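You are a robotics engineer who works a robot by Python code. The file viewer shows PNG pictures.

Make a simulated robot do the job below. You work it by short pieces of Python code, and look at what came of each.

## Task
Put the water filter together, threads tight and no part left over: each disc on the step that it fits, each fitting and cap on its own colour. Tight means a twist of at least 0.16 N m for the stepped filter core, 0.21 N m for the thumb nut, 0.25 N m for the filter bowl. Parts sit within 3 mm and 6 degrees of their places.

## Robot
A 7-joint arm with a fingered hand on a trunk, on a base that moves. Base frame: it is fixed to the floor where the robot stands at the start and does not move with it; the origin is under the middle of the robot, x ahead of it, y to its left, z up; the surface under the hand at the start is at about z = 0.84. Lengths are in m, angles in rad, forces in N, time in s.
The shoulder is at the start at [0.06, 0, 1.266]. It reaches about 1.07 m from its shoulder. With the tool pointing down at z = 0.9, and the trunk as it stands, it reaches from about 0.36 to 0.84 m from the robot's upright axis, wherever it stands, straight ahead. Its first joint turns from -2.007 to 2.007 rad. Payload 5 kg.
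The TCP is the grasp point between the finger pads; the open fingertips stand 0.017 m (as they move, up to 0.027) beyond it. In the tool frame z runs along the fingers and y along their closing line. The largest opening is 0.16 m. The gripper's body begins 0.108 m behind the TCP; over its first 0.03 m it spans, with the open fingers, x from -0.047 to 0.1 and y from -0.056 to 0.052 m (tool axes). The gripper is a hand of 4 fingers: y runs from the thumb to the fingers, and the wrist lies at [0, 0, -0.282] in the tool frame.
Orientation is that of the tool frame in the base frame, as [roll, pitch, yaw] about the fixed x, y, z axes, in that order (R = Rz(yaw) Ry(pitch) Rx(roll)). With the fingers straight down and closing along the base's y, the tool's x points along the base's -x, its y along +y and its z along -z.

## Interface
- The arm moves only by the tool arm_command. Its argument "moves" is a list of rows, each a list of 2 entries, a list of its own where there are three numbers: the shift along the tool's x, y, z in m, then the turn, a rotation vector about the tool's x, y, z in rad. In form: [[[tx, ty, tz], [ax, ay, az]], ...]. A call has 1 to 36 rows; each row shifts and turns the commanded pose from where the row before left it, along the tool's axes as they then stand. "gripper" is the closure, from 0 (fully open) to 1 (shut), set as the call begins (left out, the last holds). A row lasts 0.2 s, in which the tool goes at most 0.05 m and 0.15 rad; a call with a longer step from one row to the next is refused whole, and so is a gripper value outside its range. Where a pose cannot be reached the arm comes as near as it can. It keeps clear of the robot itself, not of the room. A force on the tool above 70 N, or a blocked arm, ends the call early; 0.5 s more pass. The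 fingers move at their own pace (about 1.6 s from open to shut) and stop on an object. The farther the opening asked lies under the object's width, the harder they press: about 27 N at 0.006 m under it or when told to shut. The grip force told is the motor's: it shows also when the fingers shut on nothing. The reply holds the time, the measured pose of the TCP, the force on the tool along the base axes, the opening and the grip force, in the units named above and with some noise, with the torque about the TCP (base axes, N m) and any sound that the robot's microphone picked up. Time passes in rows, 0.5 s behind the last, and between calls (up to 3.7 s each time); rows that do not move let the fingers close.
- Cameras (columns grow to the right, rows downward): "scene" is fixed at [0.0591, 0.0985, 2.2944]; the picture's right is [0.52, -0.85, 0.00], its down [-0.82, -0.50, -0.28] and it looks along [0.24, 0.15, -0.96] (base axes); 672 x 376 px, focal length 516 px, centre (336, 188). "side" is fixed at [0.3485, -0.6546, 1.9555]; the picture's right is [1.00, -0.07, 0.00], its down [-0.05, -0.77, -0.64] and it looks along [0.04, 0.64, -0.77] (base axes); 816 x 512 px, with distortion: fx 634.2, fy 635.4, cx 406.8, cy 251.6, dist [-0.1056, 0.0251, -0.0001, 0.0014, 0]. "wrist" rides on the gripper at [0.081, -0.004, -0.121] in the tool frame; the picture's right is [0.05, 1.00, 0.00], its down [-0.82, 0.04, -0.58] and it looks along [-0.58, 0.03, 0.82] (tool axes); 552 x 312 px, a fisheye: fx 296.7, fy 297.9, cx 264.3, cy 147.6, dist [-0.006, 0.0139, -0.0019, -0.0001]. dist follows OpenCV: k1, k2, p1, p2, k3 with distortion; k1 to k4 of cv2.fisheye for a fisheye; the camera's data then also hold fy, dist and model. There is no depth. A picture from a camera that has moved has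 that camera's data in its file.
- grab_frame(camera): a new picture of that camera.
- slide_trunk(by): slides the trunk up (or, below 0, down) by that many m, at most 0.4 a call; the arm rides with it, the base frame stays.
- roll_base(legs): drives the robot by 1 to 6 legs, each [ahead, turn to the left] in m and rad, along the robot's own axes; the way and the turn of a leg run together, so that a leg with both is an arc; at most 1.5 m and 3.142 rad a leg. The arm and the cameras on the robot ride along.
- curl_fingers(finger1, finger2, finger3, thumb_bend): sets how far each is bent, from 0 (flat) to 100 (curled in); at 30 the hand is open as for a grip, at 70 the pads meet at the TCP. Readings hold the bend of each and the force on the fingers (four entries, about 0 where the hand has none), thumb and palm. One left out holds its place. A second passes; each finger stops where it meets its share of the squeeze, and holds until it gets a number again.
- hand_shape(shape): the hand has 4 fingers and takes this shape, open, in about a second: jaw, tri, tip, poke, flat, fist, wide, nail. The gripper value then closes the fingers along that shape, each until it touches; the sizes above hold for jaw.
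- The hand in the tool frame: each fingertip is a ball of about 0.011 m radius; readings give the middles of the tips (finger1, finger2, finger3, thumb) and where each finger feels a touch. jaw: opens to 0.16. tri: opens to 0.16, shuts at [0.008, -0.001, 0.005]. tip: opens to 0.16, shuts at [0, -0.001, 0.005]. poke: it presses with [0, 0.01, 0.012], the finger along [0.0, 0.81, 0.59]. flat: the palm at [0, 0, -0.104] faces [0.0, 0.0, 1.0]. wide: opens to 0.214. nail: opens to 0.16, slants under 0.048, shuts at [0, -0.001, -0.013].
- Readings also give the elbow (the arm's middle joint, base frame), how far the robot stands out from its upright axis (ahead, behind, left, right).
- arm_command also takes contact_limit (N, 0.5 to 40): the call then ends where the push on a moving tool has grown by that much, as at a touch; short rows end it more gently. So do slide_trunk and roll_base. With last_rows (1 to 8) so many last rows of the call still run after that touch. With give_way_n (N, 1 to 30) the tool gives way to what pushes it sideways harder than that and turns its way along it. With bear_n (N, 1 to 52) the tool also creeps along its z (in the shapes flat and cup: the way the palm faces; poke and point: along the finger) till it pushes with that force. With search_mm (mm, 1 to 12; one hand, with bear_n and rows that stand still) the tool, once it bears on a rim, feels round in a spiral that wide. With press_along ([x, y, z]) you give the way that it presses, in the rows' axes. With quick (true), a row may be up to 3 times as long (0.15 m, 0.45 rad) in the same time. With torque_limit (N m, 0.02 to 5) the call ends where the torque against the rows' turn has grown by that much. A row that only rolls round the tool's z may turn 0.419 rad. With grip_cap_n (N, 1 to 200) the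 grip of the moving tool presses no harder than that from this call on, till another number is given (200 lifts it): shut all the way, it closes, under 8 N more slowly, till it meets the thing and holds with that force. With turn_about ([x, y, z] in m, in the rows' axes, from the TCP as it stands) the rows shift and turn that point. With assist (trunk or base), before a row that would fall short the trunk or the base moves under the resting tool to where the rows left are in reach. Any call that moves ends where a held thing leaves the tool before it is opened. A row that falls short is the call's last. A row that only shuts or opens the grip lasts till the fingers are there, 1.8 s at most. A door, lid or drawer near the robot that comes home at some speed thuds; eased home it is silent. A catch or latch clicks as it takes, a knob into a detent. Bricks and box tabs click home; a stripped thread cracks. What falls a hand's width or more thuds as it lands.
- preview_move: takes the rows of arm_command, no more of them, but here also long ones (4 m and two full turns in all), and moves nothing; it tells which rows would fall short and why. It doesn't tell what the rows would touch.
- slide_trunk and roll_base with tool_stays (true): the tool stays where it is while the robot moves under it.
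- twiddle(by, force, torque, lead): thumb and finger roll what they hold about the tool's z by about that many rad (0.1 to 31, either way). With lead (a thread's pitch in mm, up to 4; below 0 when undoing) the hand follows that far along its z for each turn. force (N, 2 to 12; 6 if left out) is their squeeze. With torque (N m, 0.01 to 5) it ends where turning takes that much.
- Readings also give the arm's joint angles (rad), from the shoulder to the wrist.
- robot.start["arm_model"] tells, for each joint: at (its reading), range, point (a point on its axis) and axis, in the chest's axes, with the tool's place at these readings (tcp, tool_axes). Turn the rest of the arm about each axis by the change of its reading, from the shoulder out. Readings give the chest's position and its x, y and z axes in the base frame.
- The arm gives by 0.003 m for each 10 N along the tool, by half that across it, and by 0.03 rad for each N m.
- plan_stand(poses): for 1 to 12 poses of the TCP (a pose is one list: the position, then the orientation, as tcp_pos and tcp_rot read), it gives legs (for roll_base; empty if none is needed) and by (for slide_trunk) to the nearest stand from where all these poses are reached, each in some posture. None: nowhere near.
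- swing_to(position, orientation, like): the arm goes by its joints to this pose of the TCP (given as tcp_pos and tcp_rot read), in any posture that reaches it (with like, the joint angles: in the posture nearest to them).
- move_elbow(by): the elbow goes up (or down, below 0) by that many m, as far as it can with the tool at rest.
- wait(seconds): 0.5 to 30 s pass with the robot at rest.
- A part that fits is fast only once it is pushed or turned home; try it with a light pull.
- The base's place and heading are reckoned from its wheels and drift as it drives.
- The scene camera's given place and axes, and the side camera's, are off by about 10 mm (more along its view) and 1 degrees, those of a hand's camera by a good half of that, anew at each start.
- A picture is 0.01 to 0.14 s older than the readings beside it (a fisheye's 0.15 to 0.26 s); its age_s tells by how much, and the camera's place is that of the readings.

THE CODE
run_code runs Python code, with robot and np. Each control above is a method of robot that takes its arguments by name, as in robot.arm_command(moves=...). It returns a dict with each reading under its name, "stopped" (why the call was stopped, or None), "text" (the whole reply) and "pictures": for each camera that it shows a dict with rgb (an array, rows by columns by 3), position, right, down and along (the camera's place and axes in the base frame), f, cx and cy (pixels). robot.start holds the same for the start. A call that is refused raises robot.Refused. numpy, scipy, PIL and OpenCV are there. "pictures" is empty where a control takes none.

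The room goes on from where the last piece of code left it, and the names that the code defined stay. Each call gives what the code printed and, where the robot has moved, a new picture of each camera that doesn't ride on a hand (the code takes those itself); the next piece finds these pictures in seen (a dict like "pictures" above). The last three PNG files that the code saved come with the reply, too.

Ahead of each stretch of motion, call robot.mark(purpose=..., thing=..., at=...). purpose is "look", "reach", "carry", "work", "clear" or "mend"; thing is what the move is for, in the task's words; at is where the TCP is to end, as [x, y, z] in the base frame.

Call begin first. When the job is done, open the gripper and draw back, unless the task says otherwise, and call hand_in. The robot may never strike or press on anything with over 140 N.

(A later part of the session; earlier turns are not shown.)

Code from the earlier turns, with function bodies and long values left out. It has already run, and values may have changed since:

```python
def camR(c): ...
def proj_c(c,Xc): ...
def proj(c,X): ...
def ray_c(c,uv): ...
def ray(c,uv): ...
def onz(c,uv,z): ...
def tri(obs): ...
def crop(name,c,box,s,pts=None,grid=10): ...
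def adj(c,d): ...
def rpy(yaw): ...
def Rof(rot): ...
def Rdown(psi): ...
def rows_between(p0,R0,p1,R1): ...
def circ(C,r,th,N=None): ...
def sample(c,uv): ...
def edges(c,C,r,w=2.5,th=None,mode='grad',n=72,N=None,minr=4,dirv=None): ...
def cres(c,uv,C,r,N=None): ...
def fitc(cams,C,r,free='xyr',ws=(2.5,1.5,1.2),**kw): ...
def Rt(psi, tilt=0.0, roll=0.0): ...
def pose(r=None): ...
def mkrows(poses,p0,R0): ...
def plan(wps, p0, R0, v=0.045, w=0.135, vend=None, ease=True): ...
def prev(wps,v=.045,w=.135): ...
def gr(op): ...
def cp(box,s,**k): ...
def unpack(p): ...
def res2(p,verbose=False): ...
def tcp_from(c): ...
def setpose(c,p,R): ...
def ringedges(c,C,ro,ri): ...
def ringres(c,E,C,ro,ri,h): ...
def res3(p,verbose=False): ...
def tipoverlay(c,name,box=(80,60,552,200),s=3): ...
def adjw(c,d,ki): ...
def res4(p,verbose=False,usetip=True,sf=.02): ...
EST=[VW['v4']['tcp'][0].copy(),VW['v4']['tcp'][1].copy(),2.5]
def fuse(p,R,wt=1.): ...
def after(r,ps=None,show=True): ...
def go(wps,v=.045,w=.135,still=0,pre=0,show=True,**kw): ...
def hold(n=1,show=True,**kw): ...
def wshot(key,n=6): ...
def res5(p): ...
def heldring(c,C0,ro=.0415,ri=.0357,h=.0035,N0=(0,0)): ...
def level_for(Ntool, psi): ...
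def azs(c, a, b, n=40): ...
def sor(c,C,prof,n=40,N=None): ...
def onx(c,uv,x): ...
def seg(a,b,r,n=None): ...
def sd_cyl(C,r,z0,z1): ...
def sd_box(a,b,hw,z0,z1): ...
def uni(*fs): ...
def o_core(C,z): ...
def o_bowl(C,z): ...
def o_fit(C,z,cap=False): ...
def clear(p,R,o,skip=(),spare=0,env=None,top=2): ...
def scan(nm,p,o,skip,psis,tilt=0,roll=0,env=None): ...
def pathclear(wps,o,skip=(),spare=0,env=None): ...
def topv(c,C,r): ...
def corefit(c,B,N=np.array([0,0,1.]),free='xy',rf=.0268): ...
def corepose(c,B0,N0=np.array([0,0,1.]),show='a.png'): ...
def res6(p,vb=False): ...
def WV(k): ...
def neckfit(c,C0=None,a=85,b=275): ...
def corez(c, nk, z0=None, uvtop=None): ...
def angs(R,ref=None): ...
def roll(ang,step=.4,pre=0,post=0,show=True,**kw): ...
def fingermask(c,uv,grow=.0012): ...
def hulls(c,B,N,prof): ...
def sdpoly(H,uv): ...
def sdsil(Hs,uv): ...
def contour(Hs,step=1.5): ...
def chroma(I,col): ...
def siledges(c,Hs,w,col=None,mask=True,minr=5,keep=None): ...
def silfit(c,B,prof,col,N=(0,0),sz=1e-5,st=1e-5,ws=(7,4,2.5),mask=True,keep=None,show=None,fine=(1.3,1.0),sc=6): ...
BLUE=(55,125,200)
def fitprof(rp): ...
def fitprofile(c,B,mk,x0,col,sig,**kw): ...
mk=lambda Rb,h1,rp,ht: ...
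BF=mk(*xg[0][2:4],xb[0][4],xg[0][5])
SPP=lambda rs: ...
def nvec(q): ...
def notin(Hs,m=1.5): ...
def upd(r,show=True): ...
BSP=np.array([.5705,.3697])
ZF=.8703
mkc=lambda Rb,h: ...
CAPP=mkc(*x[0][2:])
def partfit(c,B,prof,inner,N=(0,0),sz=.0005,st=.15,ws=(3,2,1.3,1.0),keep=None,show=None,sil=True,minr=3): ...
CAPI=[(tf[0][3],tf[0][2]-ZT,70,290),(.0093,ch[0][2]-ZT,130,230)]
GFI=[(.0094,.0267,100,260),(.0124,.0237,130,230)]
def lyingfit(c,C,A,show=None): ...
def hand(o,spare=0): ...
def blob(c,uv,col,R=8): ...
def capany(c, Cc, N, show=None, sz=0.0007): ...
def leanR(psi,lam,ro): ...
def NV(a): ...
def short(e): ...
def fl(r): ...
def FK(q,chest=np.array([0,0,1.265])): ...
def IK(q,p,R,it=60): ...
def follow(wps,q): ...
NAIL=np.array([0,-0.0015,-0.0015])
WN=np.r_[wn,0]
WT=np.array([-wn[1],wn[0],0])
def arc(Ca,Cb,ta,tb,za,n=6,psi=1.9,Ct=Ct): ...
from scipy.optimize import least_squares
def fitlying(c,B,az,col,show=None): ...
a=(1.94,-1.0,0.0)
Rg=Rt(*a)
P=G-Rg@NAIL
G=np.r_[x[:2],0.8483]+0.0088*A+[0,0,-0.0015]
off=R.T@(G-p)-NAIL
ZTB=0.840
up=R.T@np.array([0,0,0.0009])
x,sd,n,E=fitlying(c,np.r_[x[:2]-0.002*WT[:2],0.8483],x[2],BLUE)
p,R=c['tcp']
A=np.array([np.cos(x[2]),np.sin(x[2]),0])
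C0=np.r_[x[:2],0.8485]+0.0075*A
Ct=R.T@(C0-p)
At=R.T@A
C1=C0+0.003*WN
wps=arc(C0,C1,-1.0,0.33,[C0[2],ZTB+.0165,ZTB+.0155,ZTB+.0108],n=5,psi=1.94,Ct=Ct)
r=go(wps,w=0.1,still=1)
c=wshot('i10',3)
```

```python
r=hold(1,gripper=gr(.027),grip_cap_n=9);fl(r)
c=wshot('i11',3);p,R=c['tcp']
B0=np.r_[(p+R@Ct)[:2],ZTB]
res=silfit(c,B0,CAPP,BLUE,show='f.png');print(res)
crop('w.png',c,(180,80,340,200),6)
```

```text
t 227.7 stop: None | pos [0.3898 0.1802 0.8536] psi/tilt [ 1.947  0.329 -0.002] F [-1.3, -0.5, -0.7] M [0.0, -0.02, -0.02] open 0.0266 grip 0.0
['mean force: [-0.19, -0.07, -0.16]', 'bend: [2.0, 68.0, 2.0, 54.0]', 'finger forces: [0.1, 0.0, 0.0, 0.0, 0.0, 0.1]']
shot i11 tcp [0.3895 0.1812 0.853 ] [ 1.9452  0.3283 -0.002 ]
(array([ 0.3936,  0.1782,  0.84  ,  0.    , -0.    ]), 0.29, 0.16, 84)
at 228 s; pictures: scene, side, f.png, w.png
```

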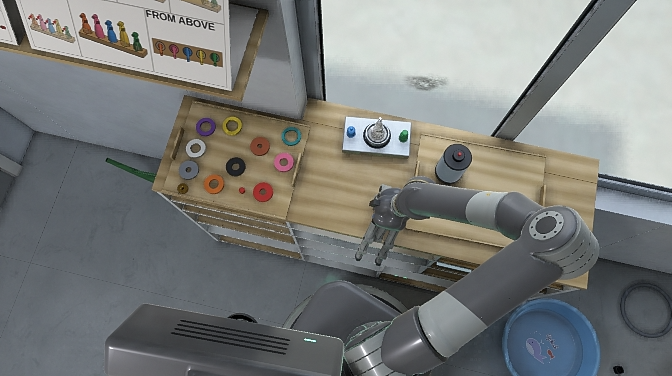

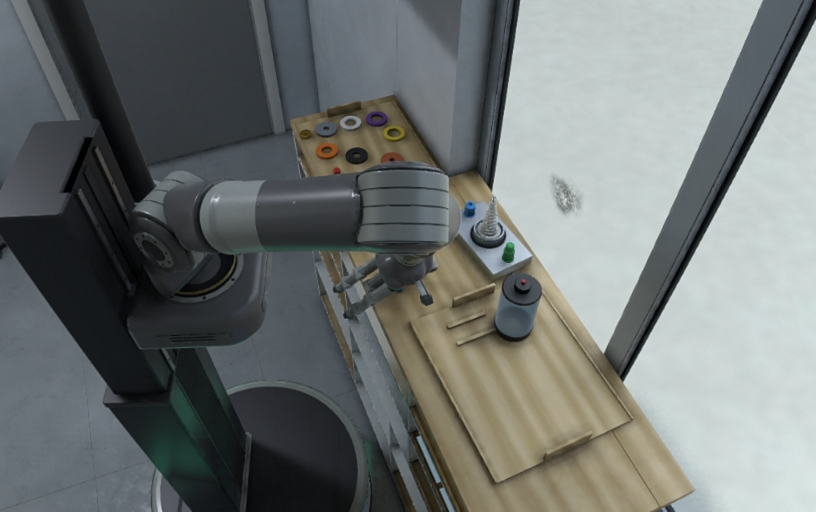

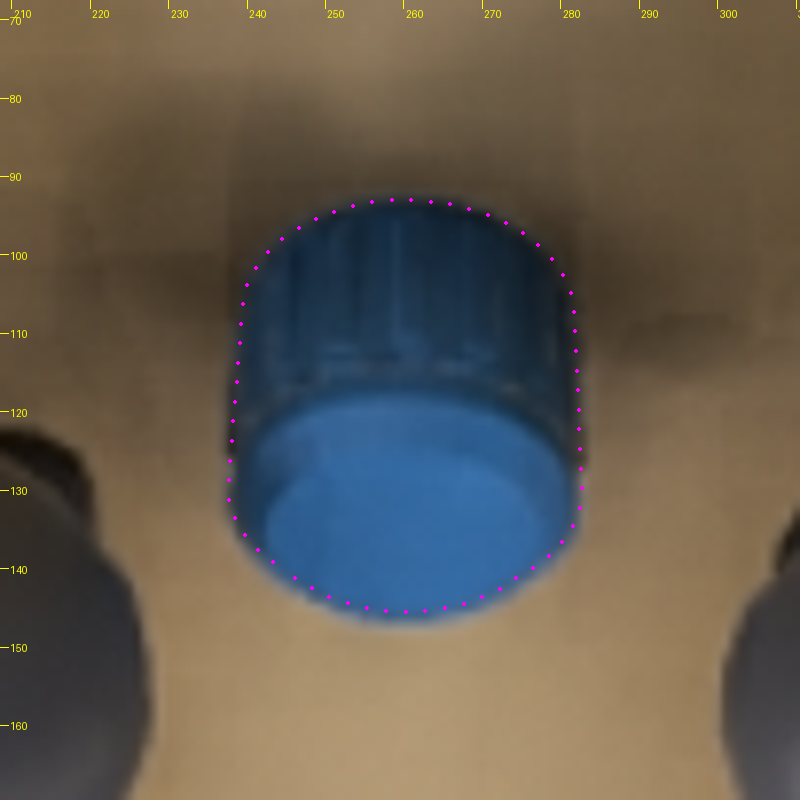

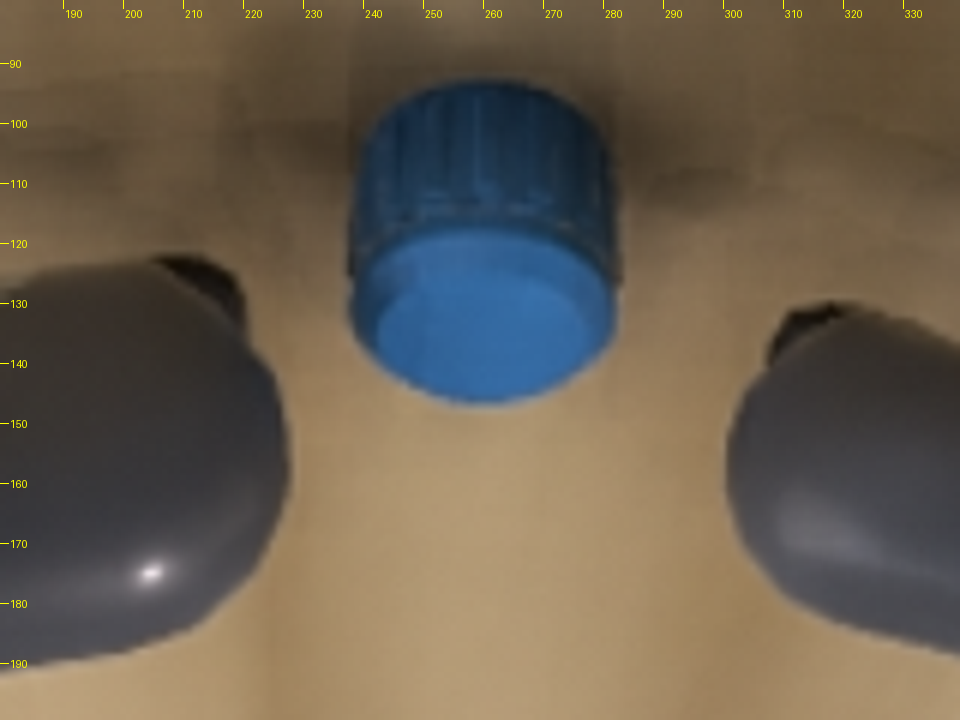

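```python
BC=res[0][:3].copy();a=(1.8,0.0,-0.01);Rg=Rt(*a)
P=BC+[0,0,0.0088]-Rg@np.array([0,-0.002,-0.0015])
robot.mark(purpose='mend',thing='blue cap',at=[float(v) for v in P])
r=go([tuple(P)+a],w=0.11,still=1)
c=wshot('i12',2);res=silfit(c,BC,CAPP,BLUE);p,R=c['tcp'];off=R.T@(res[0][:3]+[0,0,.0088]-p)-[0,-0.002,-0.0015];print(res,off)
if np.abs(off).max()<0.003:
    r=after(robot.arm_command(moves=[[list(off),[0,0,0]]]+[[[0,0,0],[0,0,0]]]*9,gripper=1,grip_cap_n=5));fl(r)
    c=wshot('i13',2);crop('w0.png',c,(180,80,340,200),6)
    if r['grasp_force']>1.5:
        r=after(robot.arm_command(moves=[[[0,0,-0.003],[0,0,0]]]*2+[[[0,0,0],[0,0,0]]]*2));fl(r)
c=wshot('i14',3)
crop('w.png',c,(180,80,340,200),6)
```

```text
t 229.2 stop: None | pos [0.3922 0.1774 0.8465] psi/tilt [ 1.8  -0.   -0.01] F [0.1, -1.2, 0.5] M [0.01, 0.0, -0.04] open 0.0264 grip 0.0
shot i12 tcp [0.3921 0.1776 0.847 ] [ 1.7988  0.0004 -0.0093]
(array([0.3932, 0.1771, 0.84  , 0.    , 0.    ]), 0.22, 0.02, 101) [ 0.0008  0.0011 -0.0003]
t 231.3 stop: None | pos [0.3913 0.1774 0.8483] psi/tilt [ 1.8  -0.   -0.01] F [0.3, 0.4, 0.5] M [0.03, 0.01, -0.01] open 0.0092 grip 5.2
['mean force: [0.27, -0.09, 1.13]', 'bend: [23.0, 73.0, 22.0, 57.0]', 'finger forces: [0.1, 5.1, 0.0, 0.1, 5.0, 0.1]', 'touch: [-, [0.0021, 0.0065, -0.003], -, [-0.0001, -0.0106, -0.0033]]']
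shot i13 tcp [0.3907 0.1781 0.8482] [ 1.7988 -0.0003 -0.008 ]
t 232.2 stop: None | pos [0.3915 0.1774 0.8544] psi/tilt [ 1.8  -0.   -0.01] F [-0.7, -0.3, -0.7] M [0.0, -0.01, -0.01] open 0.0091 grip 4.7
['mean force: [-0.43, -0.14, 0.06]', 'bend: [23.0, 73.0, 22.0, 57.0]', 'finger forces: [0.0, 4.3, 0.0, 0.0, 4.5, 0.0]', 'touch: [-, [0.0014, 0.0058, -0.0032], -, [0.0001, -0.0121, -0.0025]]']
shot i14 tcp [0.3913 0.1778 0.854 ] [ 1.7991  0.0004 -0.0086]
at 232 s; pictures: scene, side, w0.png, w.png
```

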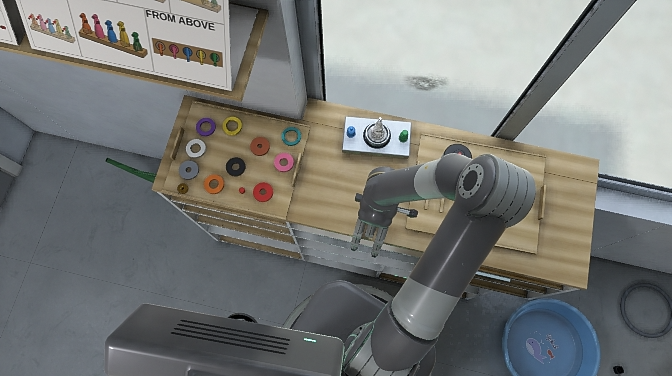

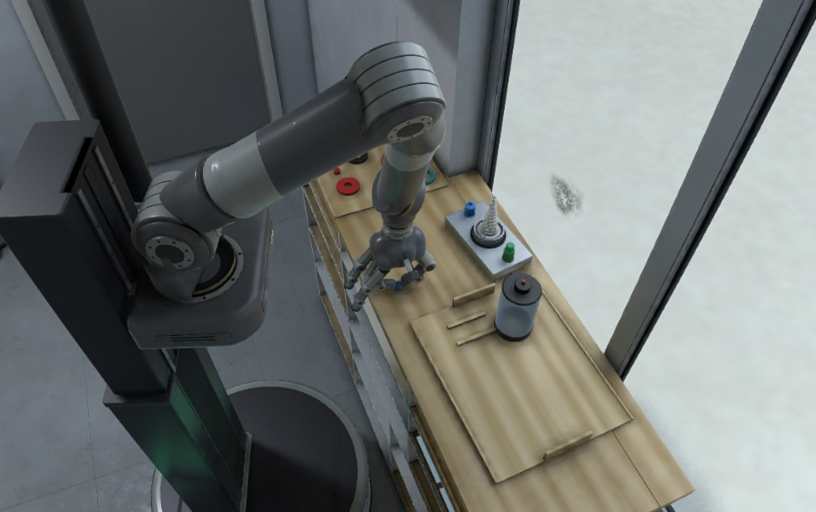

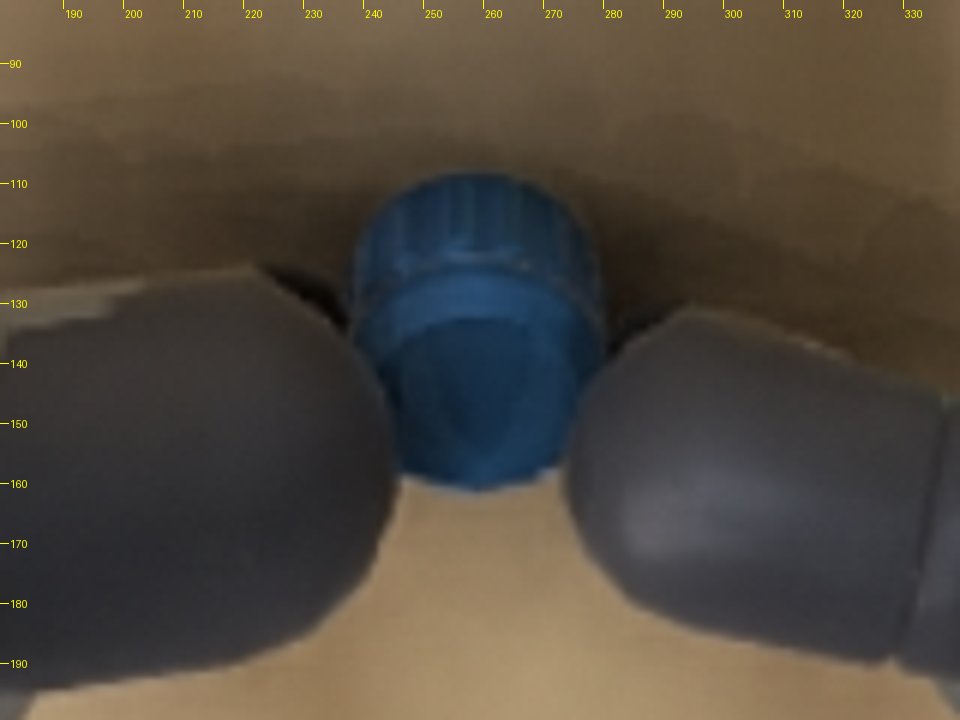

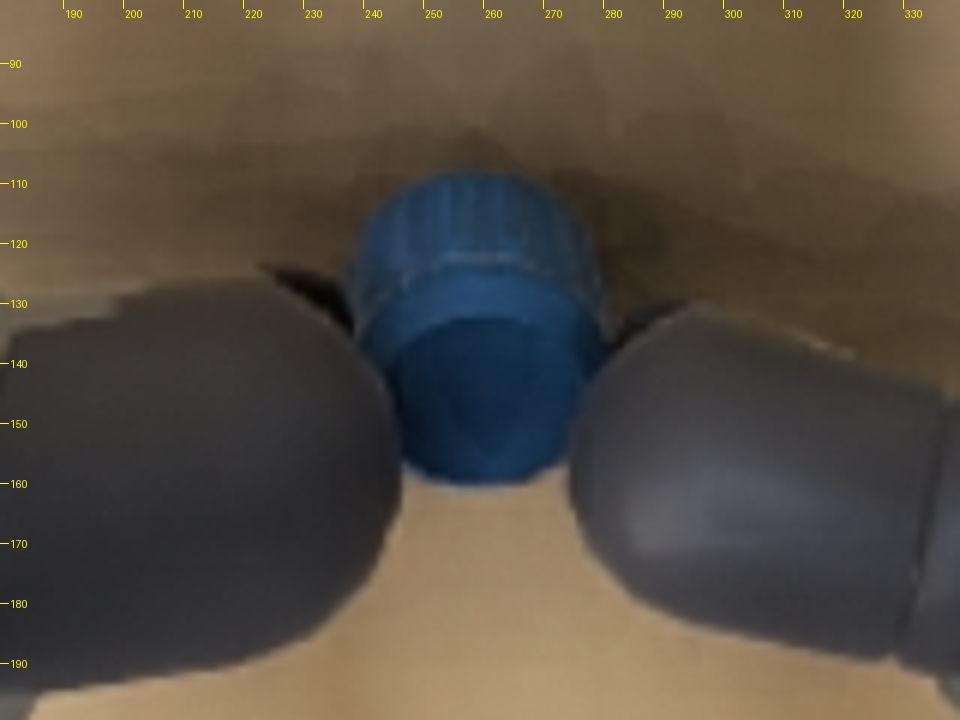

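```python
p,R=c['tcp']
res=partfit(c,p+R@np.array([0,-0.003,0.008]),CAPP,CAPI,sz=0.0007,show='f.png');print(res)
x=res[0];Bt=R.T@(x[:3]-p);Nt=R.T@NV(x[3:5]);print('Bt',Bt,'Nt',Nt);lv=level_for(Nt,1.4);print(lv)
a=(1.4,float(np.clip(lv[0],-.05,.05)),float(np.clip(lv[1],-.05,.05)))
P=np.r_[BSP[:2],0.925]-Rt(*a)@Bt
wps=[(0.41,0.225,0.872,1.7,0,-.01),(0.455,0.32,0.895,1.5,0,-.01),(0.505,0.362,0.93)+a,tuple(P+[0,0,0])+a]
pc=pathclear(wps,0.009,('floor','bfit'),spare=1);print(P,pc)
```

```text
(array([ 0.3944,  0.1782,  0.8455, -0.0291, -0.0091]), 0.15, 63, [18, 15])
Bt [ 0.0003 -0.0031  0.0084] Nt [ 0.0019  0.039  -0.9992]
[-0.0019 -0.039 ]
[0.5678 0.3705 0.9336] ((35.0, 'th', 'core'), array([0.529, 0.367, 0.932]))
at 232 s; pictures: f.png
```

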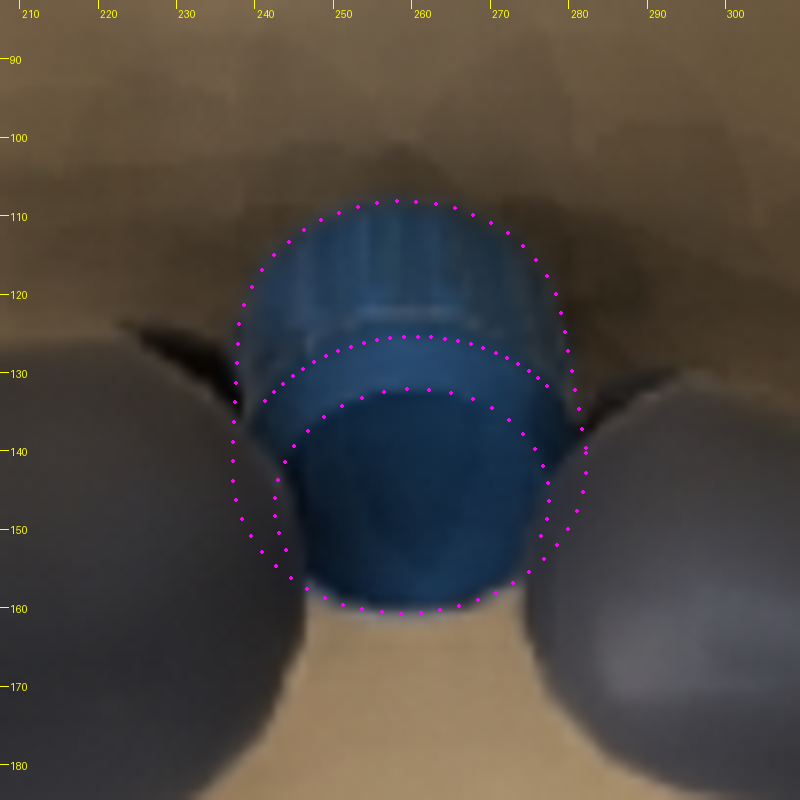

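```python
a=(1.4,0.0,-0.025);P=np.r_[BSP[:2],0.925]-Rt(*a)@Bt
wps[-2]=(0.505,0.362,0.93)+a;wps[-1]=tuple(P)+a
robot.mark(purpose='carry',thing='blue cap',at=[float(P[0]),float(P[1]),0.905])
r=go(wps,v=0.024,w=0.1,still=1);fl(r);print(r['joint angles'],r['elbow'])
c=wshot('b5',4);p,R=c['tcp']
crop('w.png',c,(160,20,370,200),5)
if r['grasp_force']>1:
    rc=partfit(c,p+R@Bt,CAPP,CAPI,sz=0.0003,keep=lambda uv,n:uv[...,1]>114,show='f.png');print(rc)
    rf=partfit(c,np.r_[BSP[:2],ZF],BF,GFI,sz=1e-5,st=1e-4,keep=lambda uv,n:(uv[...,1]<108)&(uv[...,1]>90),show='f2.png');print(rf)
    print(R.T@(rc[0][:3]-p))
```

```text
t 235.4 stop: None | pos [0.5684 0.3681 0.9333] psi/tilt [ 1.397  0.004 -0.022] F [-0.7, -0.6, -0.8] M [-0.01, 0.02, 0.01] open 0.0082 grip 4.9
['bend: [23.0, 73.0, 22.0, 57.0]', 'finger forces: [0.0, 4.2, 0.1, 0.0, 4.2, 0.1]', 'touch: [-, [0.0017, 0.0051, -0.0032], -, [0.0002, -0.0114, -0.0031]]']
[-0.127, 1.087, 0.775, 1.461, 2.611, -1.121, 1.607] [0.4095, 0.0705, 1.4208]
shot b5 tcp [0.5677 0.3693 0.9338] [ 1.3969  0.0039 -0.0219]
(array([0.5707, 0.3682, 0.9253, 0.0217, 0.0084]), 0.22, 39, [17, 8])
(array([ 0.5718,  0.3713,  0.8703, -0.    ,  0.    ]), 0.39, 25, [15, 0])
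[ 0.0006 -0.0033  0.0085]
at 235 s; pictures: scene, side, w.png, f.png, f2.png
```

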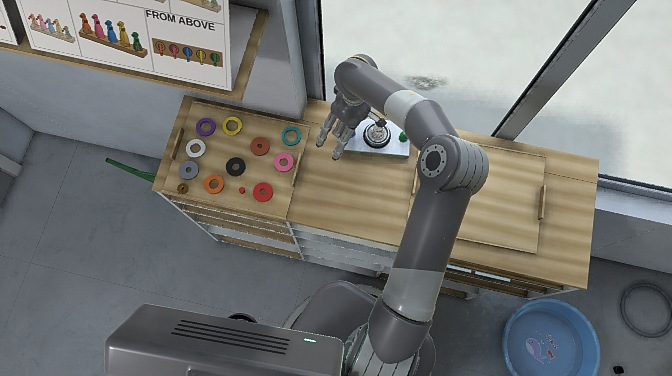

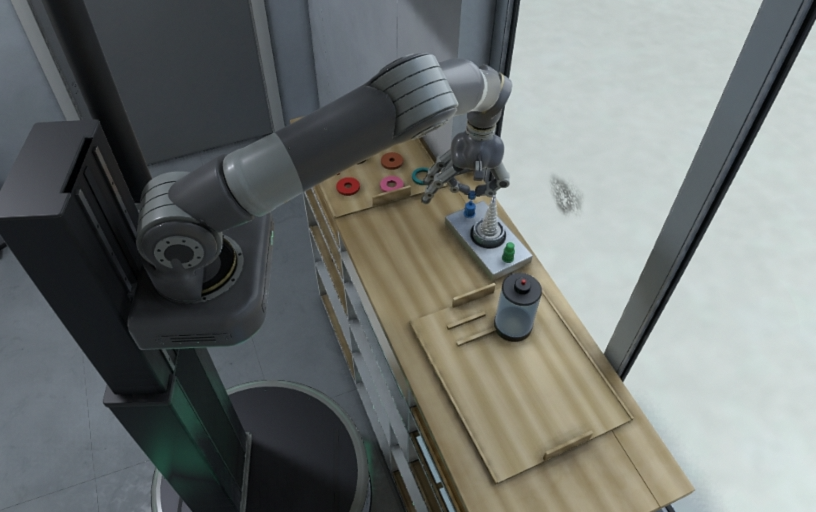

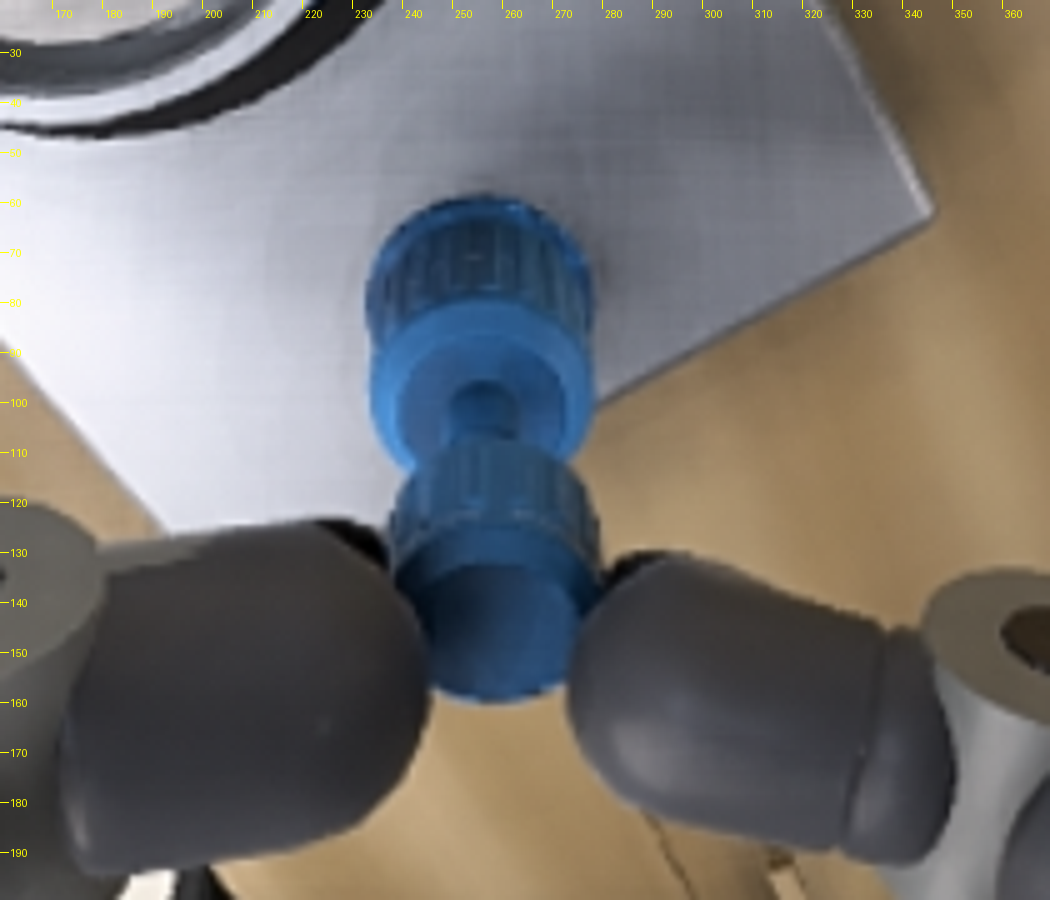

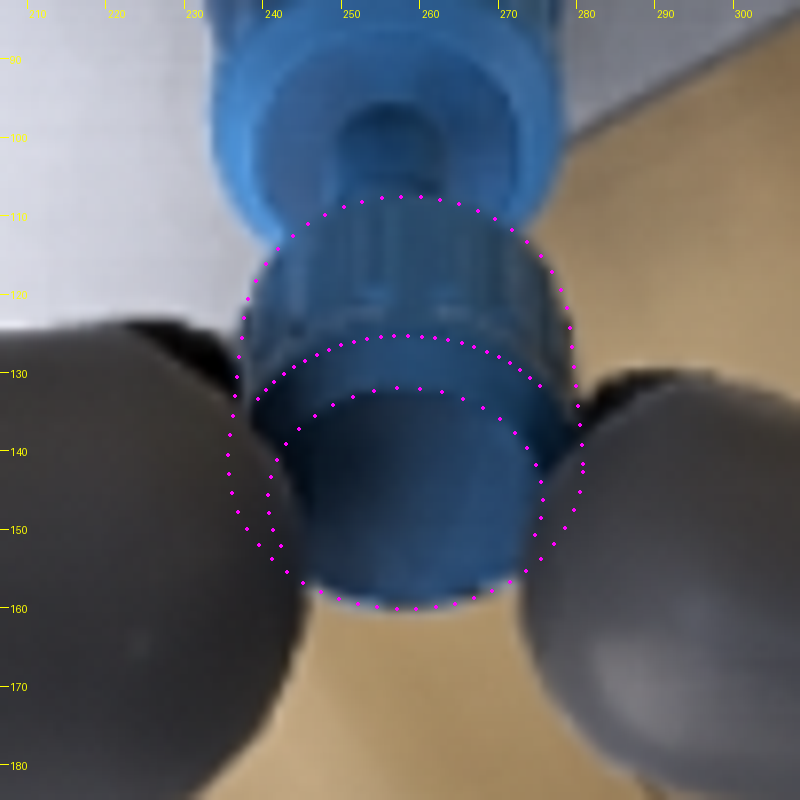

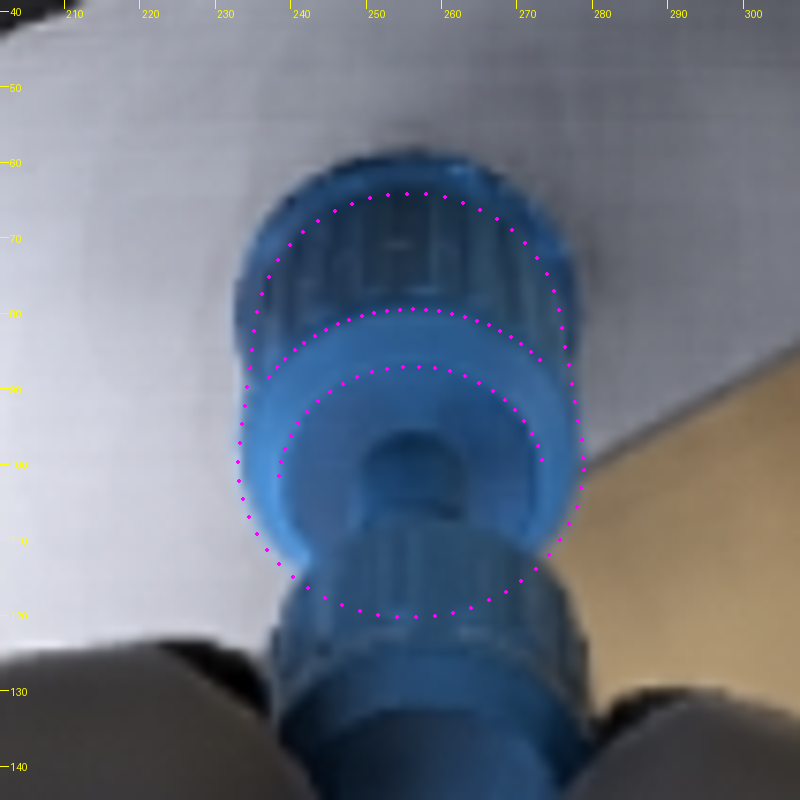

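```python
d=rf[0][:2]-rc[0][:2]-[0,0.0004]
Q=EST[0][:2]+d
r=go([(Q[0],Q[1],0.9225)+a],v=0.006,still=1)
c=wshot('b6',3);p,R=c['tcp']
rc=partfit(c,p+R@Bt,CAPP,CAPI,sz=0.0002,keep=lambda uv,n:uv[...,1]>128,show='f.png');print(rc)
rf=partfit(c,np.r_[0.5715,0.3708,ZF+0.0007],BF,GFI,sz=1e-5,st=1e-4,keep=lambda uv,n:(uv[...,1]<116)&(uv[...,1]>98),show='f2.png');print(rf)
print(R.T@(rc[0][:3]-p),rf[0][:2]-rc[0][:2])
```

```text
t 236.4 stop: None | pos [0.5689 0.3715 0.9218] psi/tilt [ 1.4   -0.003 -0.03 ] F [0.4, -0.8, -0.3] M [0.01, 0.01, 0.0] open 0.0082 grip 5.1
shot b6 tcp [0.5686 0.372  0.9214] [ 1.3986 -0.0032 -0.0283]
(array([0.5714, 0.3706, 0.9129, 0.0383, 0.0215]), 0.27, 20, [18, 5])
(array([ 0.5707,  0.3705,  0.871 , -0.    , -0.    ]), 0.35, 13, [8, 0])
[ 0.0009 -0.0032  0.0084] [-0.0007 -0.0001]
at 236 s; pictures: scene, side, f.png, f2.png
```

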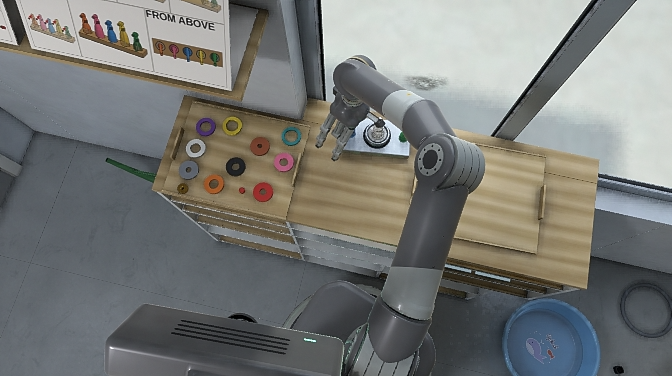

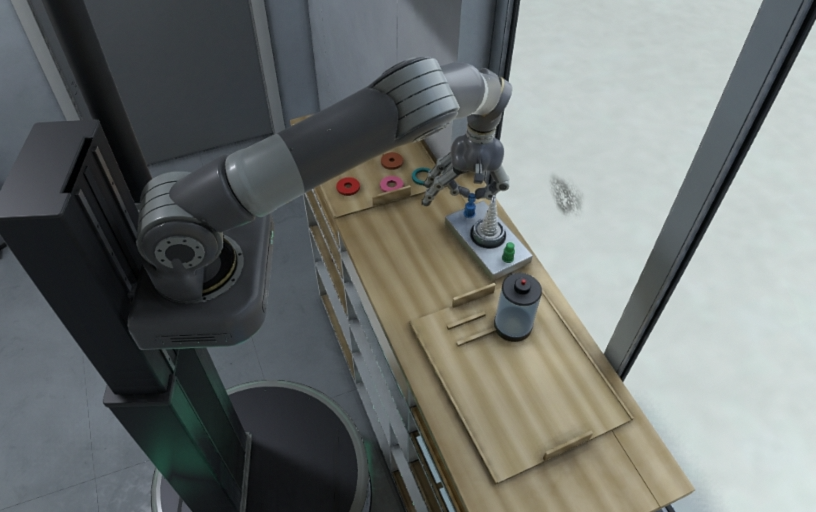

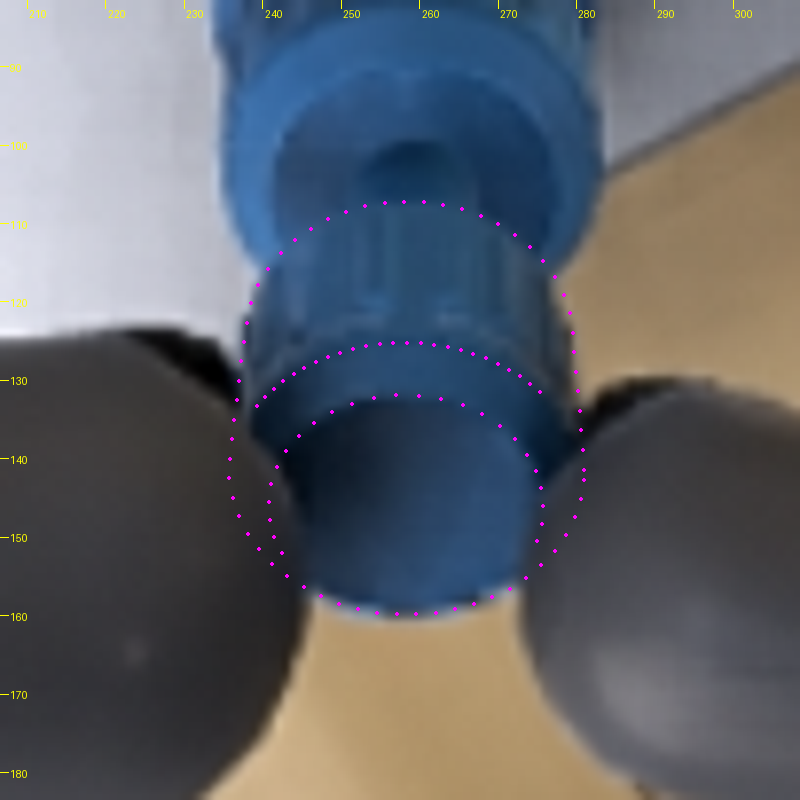

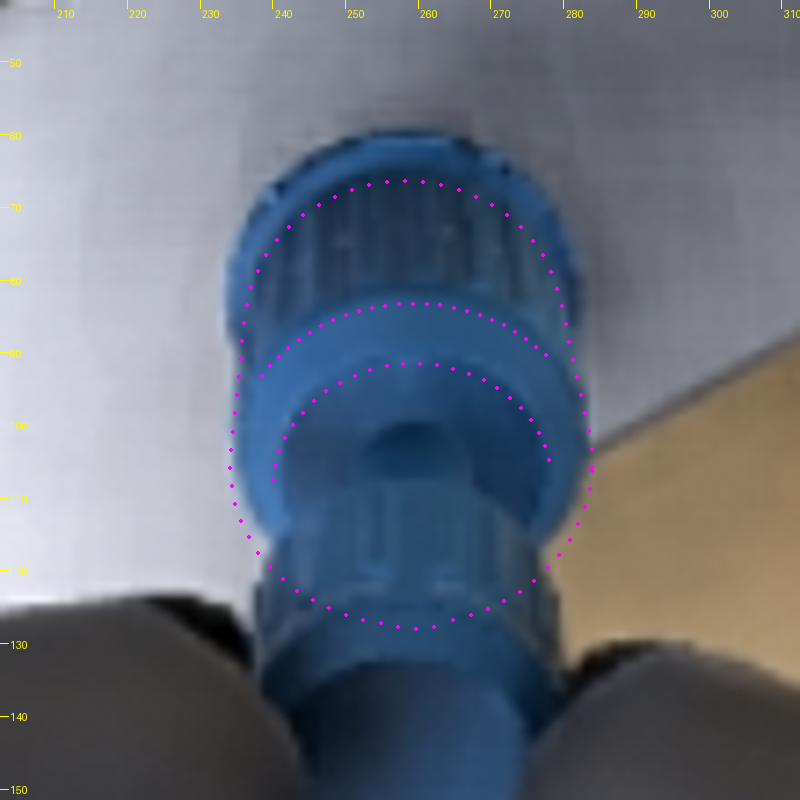

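```python
from scipy.ndimage import map_coordinates,gaussian_filter
def rfit(c,C,r,th,free_r=True,ws=(2.5,1.5,1.0),N=None,show=None,minr=2.0,sign=0):
    """circle at fixed height; th = angles (deg) measured from the direction toward the camera"""
    im=gaussian_filter(c['rgb'].astype(float),(0.5,0.5,0));C=np.array(C,float)
    u=np.array(c['position'])-C;N=np.array([0,0,1.]) if N is None else N;u-=N*(u@N);u/=np.linalg.norm(u);v=np.cross(N,u)
    t=np.radians(np.array(th,float));D=np.cos(t)[:,None]*u+np.sin(t)[:,None]*v
    x=np.array([0,0,r])
    for w in ws:
        Cc=C+x[0]*u+x[1]*v
        P0=proj(c,Cc+x[2]*D);P1=proj(c,Cc+(x[2]+1e-4)*D);Tn=proj(c,Cc+x[2]*(D+1e-2*np.cross(N,D)))-P0
        n=np.c_[Tn[:,1],-Tn[:,0]];n/=np.linalg.norm(n,axis=1)[:,None];n*=np.sign(((P1-P0)*n).sum(1))[:,None]
        ss=np.arange(-w-.5,w+.51,.1);S_=P0[:,None]+ss[None,:,None]*n[:,None]
        V=np.stack([map_coordinates(im[...,k],[S_[...,1],S_[...,0]],order=3) for k in range(3)],-1)
        G=V[:,10:]-V[:,:-10];g=np.linalg.norm(G,axis=2)
        if sign: g=g*(np.sign(G.sum(2))==sign)
        i=g.argmax(1);ok=(i>0)&(i<g.shape[1]-1)&(g.max(1)>minr)
        E=P0+ss[5:-5][i][:,None]*n
        def f(y):
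            y=y*1e-3;rr=y[2] if free_r else r
            return ((proj(c,C+y[0]*u+y[1]*v+rr*D)-E)*n).sum(1)[ok]
        s=least_squares(f,x*1e3,loss='cauchy',f_scale=.3,diff_step=None,x_scale=1.0);x=s.x*1e-3
        if not free_r:x[2]=r
    Cc=C+x[0]*u+x[1]*v
    if show is not None: show.append(np.r_[E[ok]])
    return np.r_[Cc,x[2]],round(float(np.median(abs(s.fun))),2),int(ok.sum())
for k in ['b5','b6']:
    cc=WV(k);sh=[]
    y0=0.3708 if k=='b5' else 0.3694
    print(k,cc['tcp'][0])
    print(' inner',rfit(cc,[0.5712,y0,0.8975],0.009,np.arange(-100,101,6),show=sh))
    print(' outer',rfit(cc,[0.5712,y0,0.8945],0.012,np.arange(-110,111,6),show=sh))
    print(' pin',rfit(cc,[0.5712,y0,0.8975],0.0036,np.arange(-80,81,10),show=sh,ws=(1.5,1)))
    print(' pad',rfit(cc,[0.5712,y0,0.8683],0.0145,np.arange(-80,81,6),show=sh))
    p,R=cc['tcp'];B=p+R@np.array([0.0005,-0.0032,0.0084])
    print(' capbase',rfit(cc,B,0.0092,np.arange(-70,71,6),free_r=False,show=sh))
    print(' captop',rfit(cc,B+[0,0,.0153],0.007,np.r_[np.arange(-50,51,6),np.arange(140,221,6)],show=sh))
from PIL import Image,ImageDraw
def showpts(name,c,box,s,P):
    im=Image.fromarray(c['rgb']).crop(box).resize(((box[2]-box[0])*s,(box[3]-box[1])*s),Image.BICUBIC);d=ImageDraw.Draw(im)
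    for q in P: 
        x,y=(q[0]+.5-box[0])*s,(q[1]+.5-box[1])*s;d.ellipse([x-1.5,y-1.5,x+1.5,y+1.5],fill=(255,0,255))
    im.save(name)
showpts('f.png',cc,(215,50,305,170),9,np.vstack(sh))
```

```text
b5 [0.5677 0.3693 0.9338]
 inner (array([0.5718, 0.3706, 0.8975, 0.0091]), 0.2, 33)
 outer (array([0.5718, 0.3709, 0.8945, 0.0121]), 0.21, 32)
 pin (array([0.5716, 0.3702, 0.8975, 0.0037]), 0.06, 17)
 pad (array([0.5717, 0.37  , 0.8683, 0.014 ]), 0.12, 26)
 capbase (array([0.5708, 0.368 , 0.9253, 0.0092]), 0.15, 20)
 captop (array([0.571 , 0.3684, 0.9406, 0.007 ]), 0.19, 30)
b6 [0.5686 0.372  0.9214]
 inner (array([0.5705, 0.3693, 0.8975, 0.0089]), 0.18, 33)
 outer (array([0.5705, 0.3698, 0.8945, 0.0121]), 0.2, 32)
 pin (array([0.5707, 0.3686, 0.8975, 0.0032]), 0.09, 16)
 pad (array([0.5705, 0.3683, 0.8683, 0.0135]), 0.18, 27)
 capbase (array([0.5716, 0.3705, 0.913 , 0.0092]), 0.2, 24)
 captop (array([0.5719, 0.3711, 0.9283, 0.007 ]), 0.18, 30)
at 236 s; pictures: f.png
```

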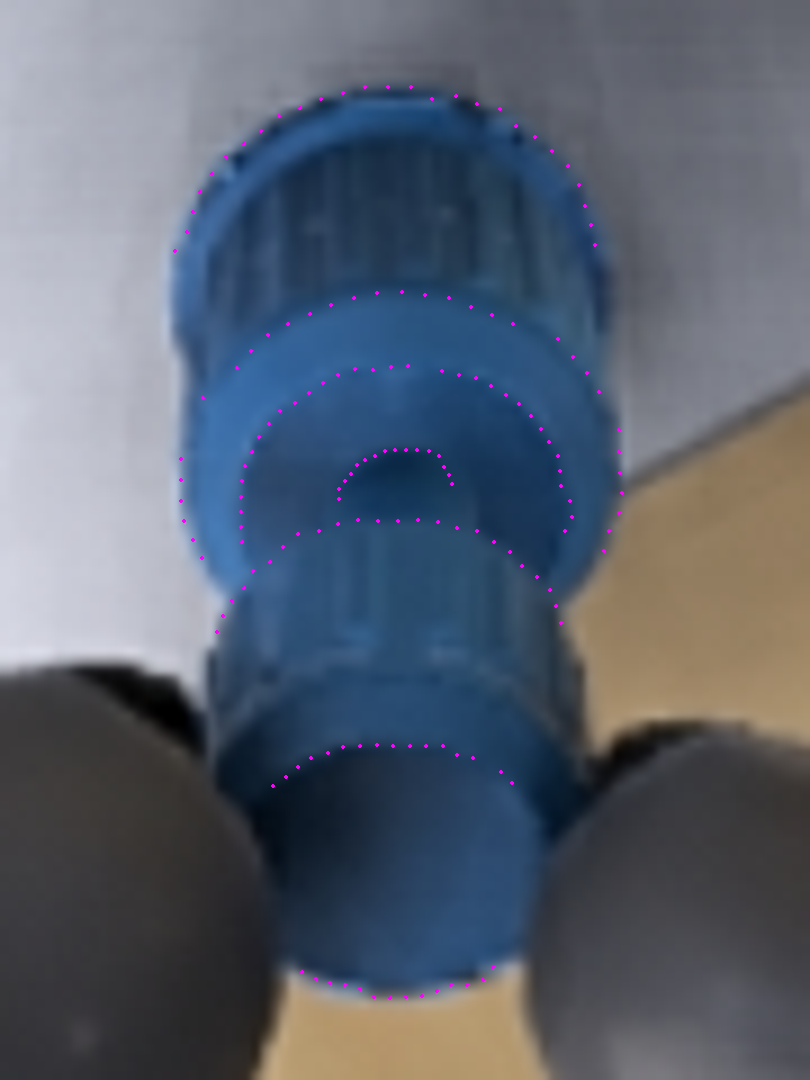

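```python
def bluerel(k,y0):
    cc=wshot(k,3);p,R=cc['tcp']
    f1=rfit(cc,[y0[0],y0[1],0.8975],0.009,np.arange(-100,101,6),free_r=False)
    f2=rfit(cc,[y0[0],y0[1],0.8945],0.0121,np.arange(-100,101,6),free_r=False)
    B=p+R@np.array([0.0008,-0.0033,0.0084])
    b=rfit(cc,B,0.0092,np.arange(-70,71,6),free_r=False)
    d=(f1[0][:2]+f2[0][:2])/2-b[0][:2];print(f1,f2,b,'delta',d);return cc,d
Q=EST[0][:2]+[-0.0011,-0.0011]
r=go([(Q[0],Q[1],0.9198)+a],v=0.006,still=1)
c,d=bluerel('b7',(0.5706,0.3696))
```

```text
t 236.9 stop: None | pos [0.5674 0.3697 0.9206] psi/tilt [ 1.4   -0.003 -0.03 ] F [0.8, 0.1, 0.0] M [0.02, 0.02, 0.01] open 0.0082 grip 4.9
shot b7 tcp [0.5672 0.3706 0.9205] [ 1.3986 -0.0016 -0.0284]
(array([0.5697, 0.3683, 0.8975, 0.009 ]), 0.11, 34) (array([0.5698, 0.3688, 0.8945, 0.0121]), 0.12, 30) (array([0.5702, 0.3691, 0.912 , 0.0092]), 0.12, 23) delta [-0.0004 -0.0006]
at 237 s; pictures: scene, side
```

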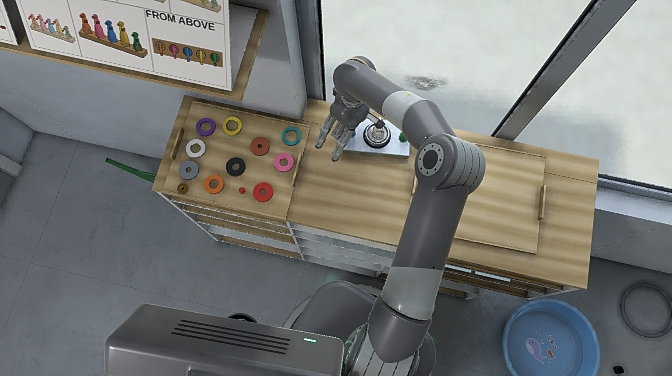

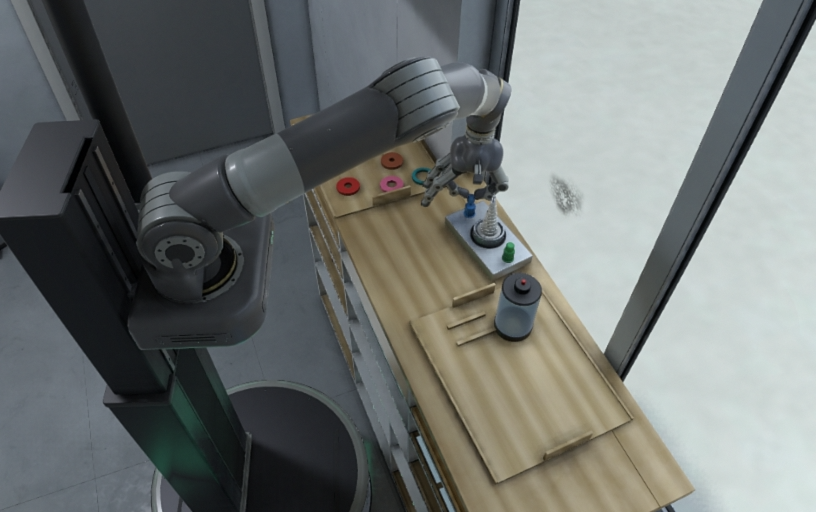

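```python
Q=EST[0][:2]+[-0.0004,-0.0005]
robot.mark(purpose='work',thing='blue cap',at=[float(Q[0]),float(Q[1]),0.905])
r=go([(Q[0],Q[1],0.9185)+a,(Q[0],Q[1],0.900)+a],v=0.0025,contact_limit=3.5);fl(r)
c=wshot('b8',3)
crop('w.png',c,(180,50,340,190),6)
```

```text
t 239.2 stop: stopped in row 9: the force on the tool changed by as much as was asked; the commanded pose now lies on the row's line, as far along as the tool got | pos [0.5691 0.3704 0.9079] psi/tilt [ 1.399  0.005 -0.021] F [0.0, -0.1, 1.2] M [-0.05, -0.02, -0.01] open 0.0092 grip 5.7
['bend: [23.0, 73.0, 22.0, 57.0]', 'finger forces: [0.0, 4.9, 0.0, 0.1, 5.1, 0.0]', 'touch: [-, [0.002, 0.0061, -0.0025], -, [0.0006, -0.0105, -0.0033]]']
shot b8 tcp [0.5679 0.3709 0.9071] [ 1.398   0.0029 -0.0205]
at 239 s; pictures: scene, side, w.png
```

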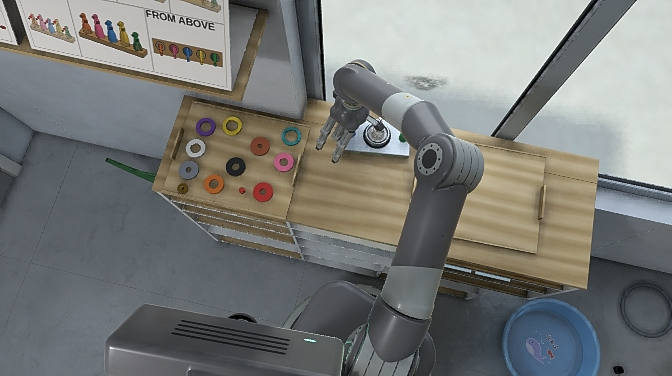

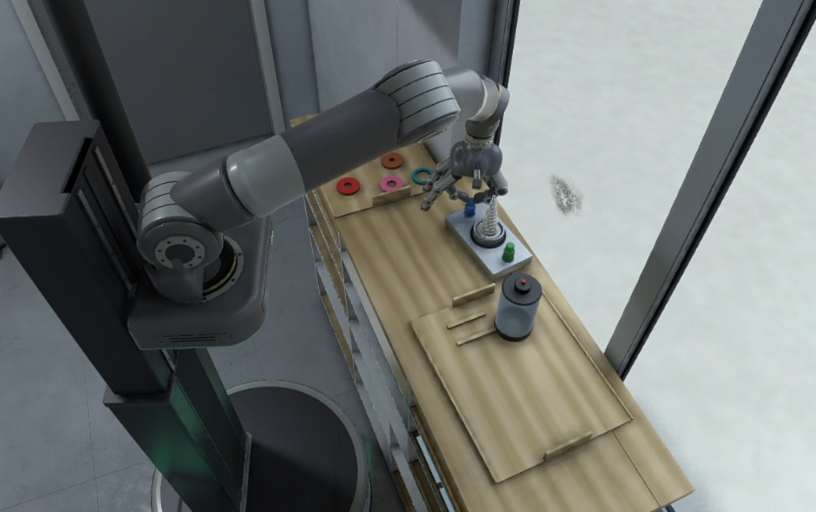

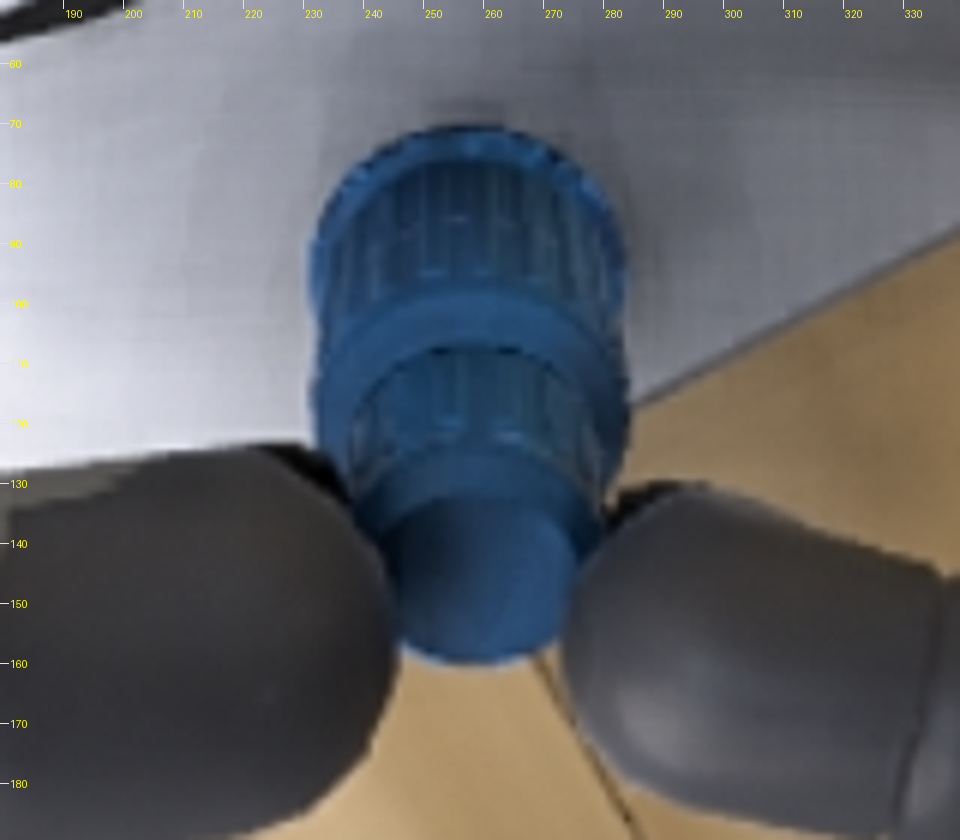

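```python
r=after(robot.arm_command(moves=[[[0,0,0.0015],[0,0,0]]]*8,contact_limit=13,gripper=1,grip_cap_n=15));fl(r)
c=wshot('b9',3)
crop('w.png',c,(180,50,340,190),6)
```

```text
t 241.0 stop: stopped in row 6: the force on the tool changed by as much as was asked; the commanded pose now lies on the row's line, as far along as the tool got | pos [0.5692 0.3702 0.9082] psi/tilt [ 1.399  0.005 -0.019] F [1.4, -1.6, 3.9] M [-0.01, -0.03, -0.01] open 0.0078 grip 15.2
   *** ['heard: snap']
['bend: [27.0, 73.0, 26.0, 57.0]', 'finger forces: [0.0, 14.3, 0.0, 0.0, 14.7, 0.0]', 'touch: [-, [0.0015, 0.0064, -0.002], -, [0.0005, -0.011, -0.0018]]', 'heard: snap']
shot b9 tcp [0.568  0.3707 0.9074] [ 1.3978  0.003  -0.0193]
at 241 s; pictures: scene, side, w.png
```

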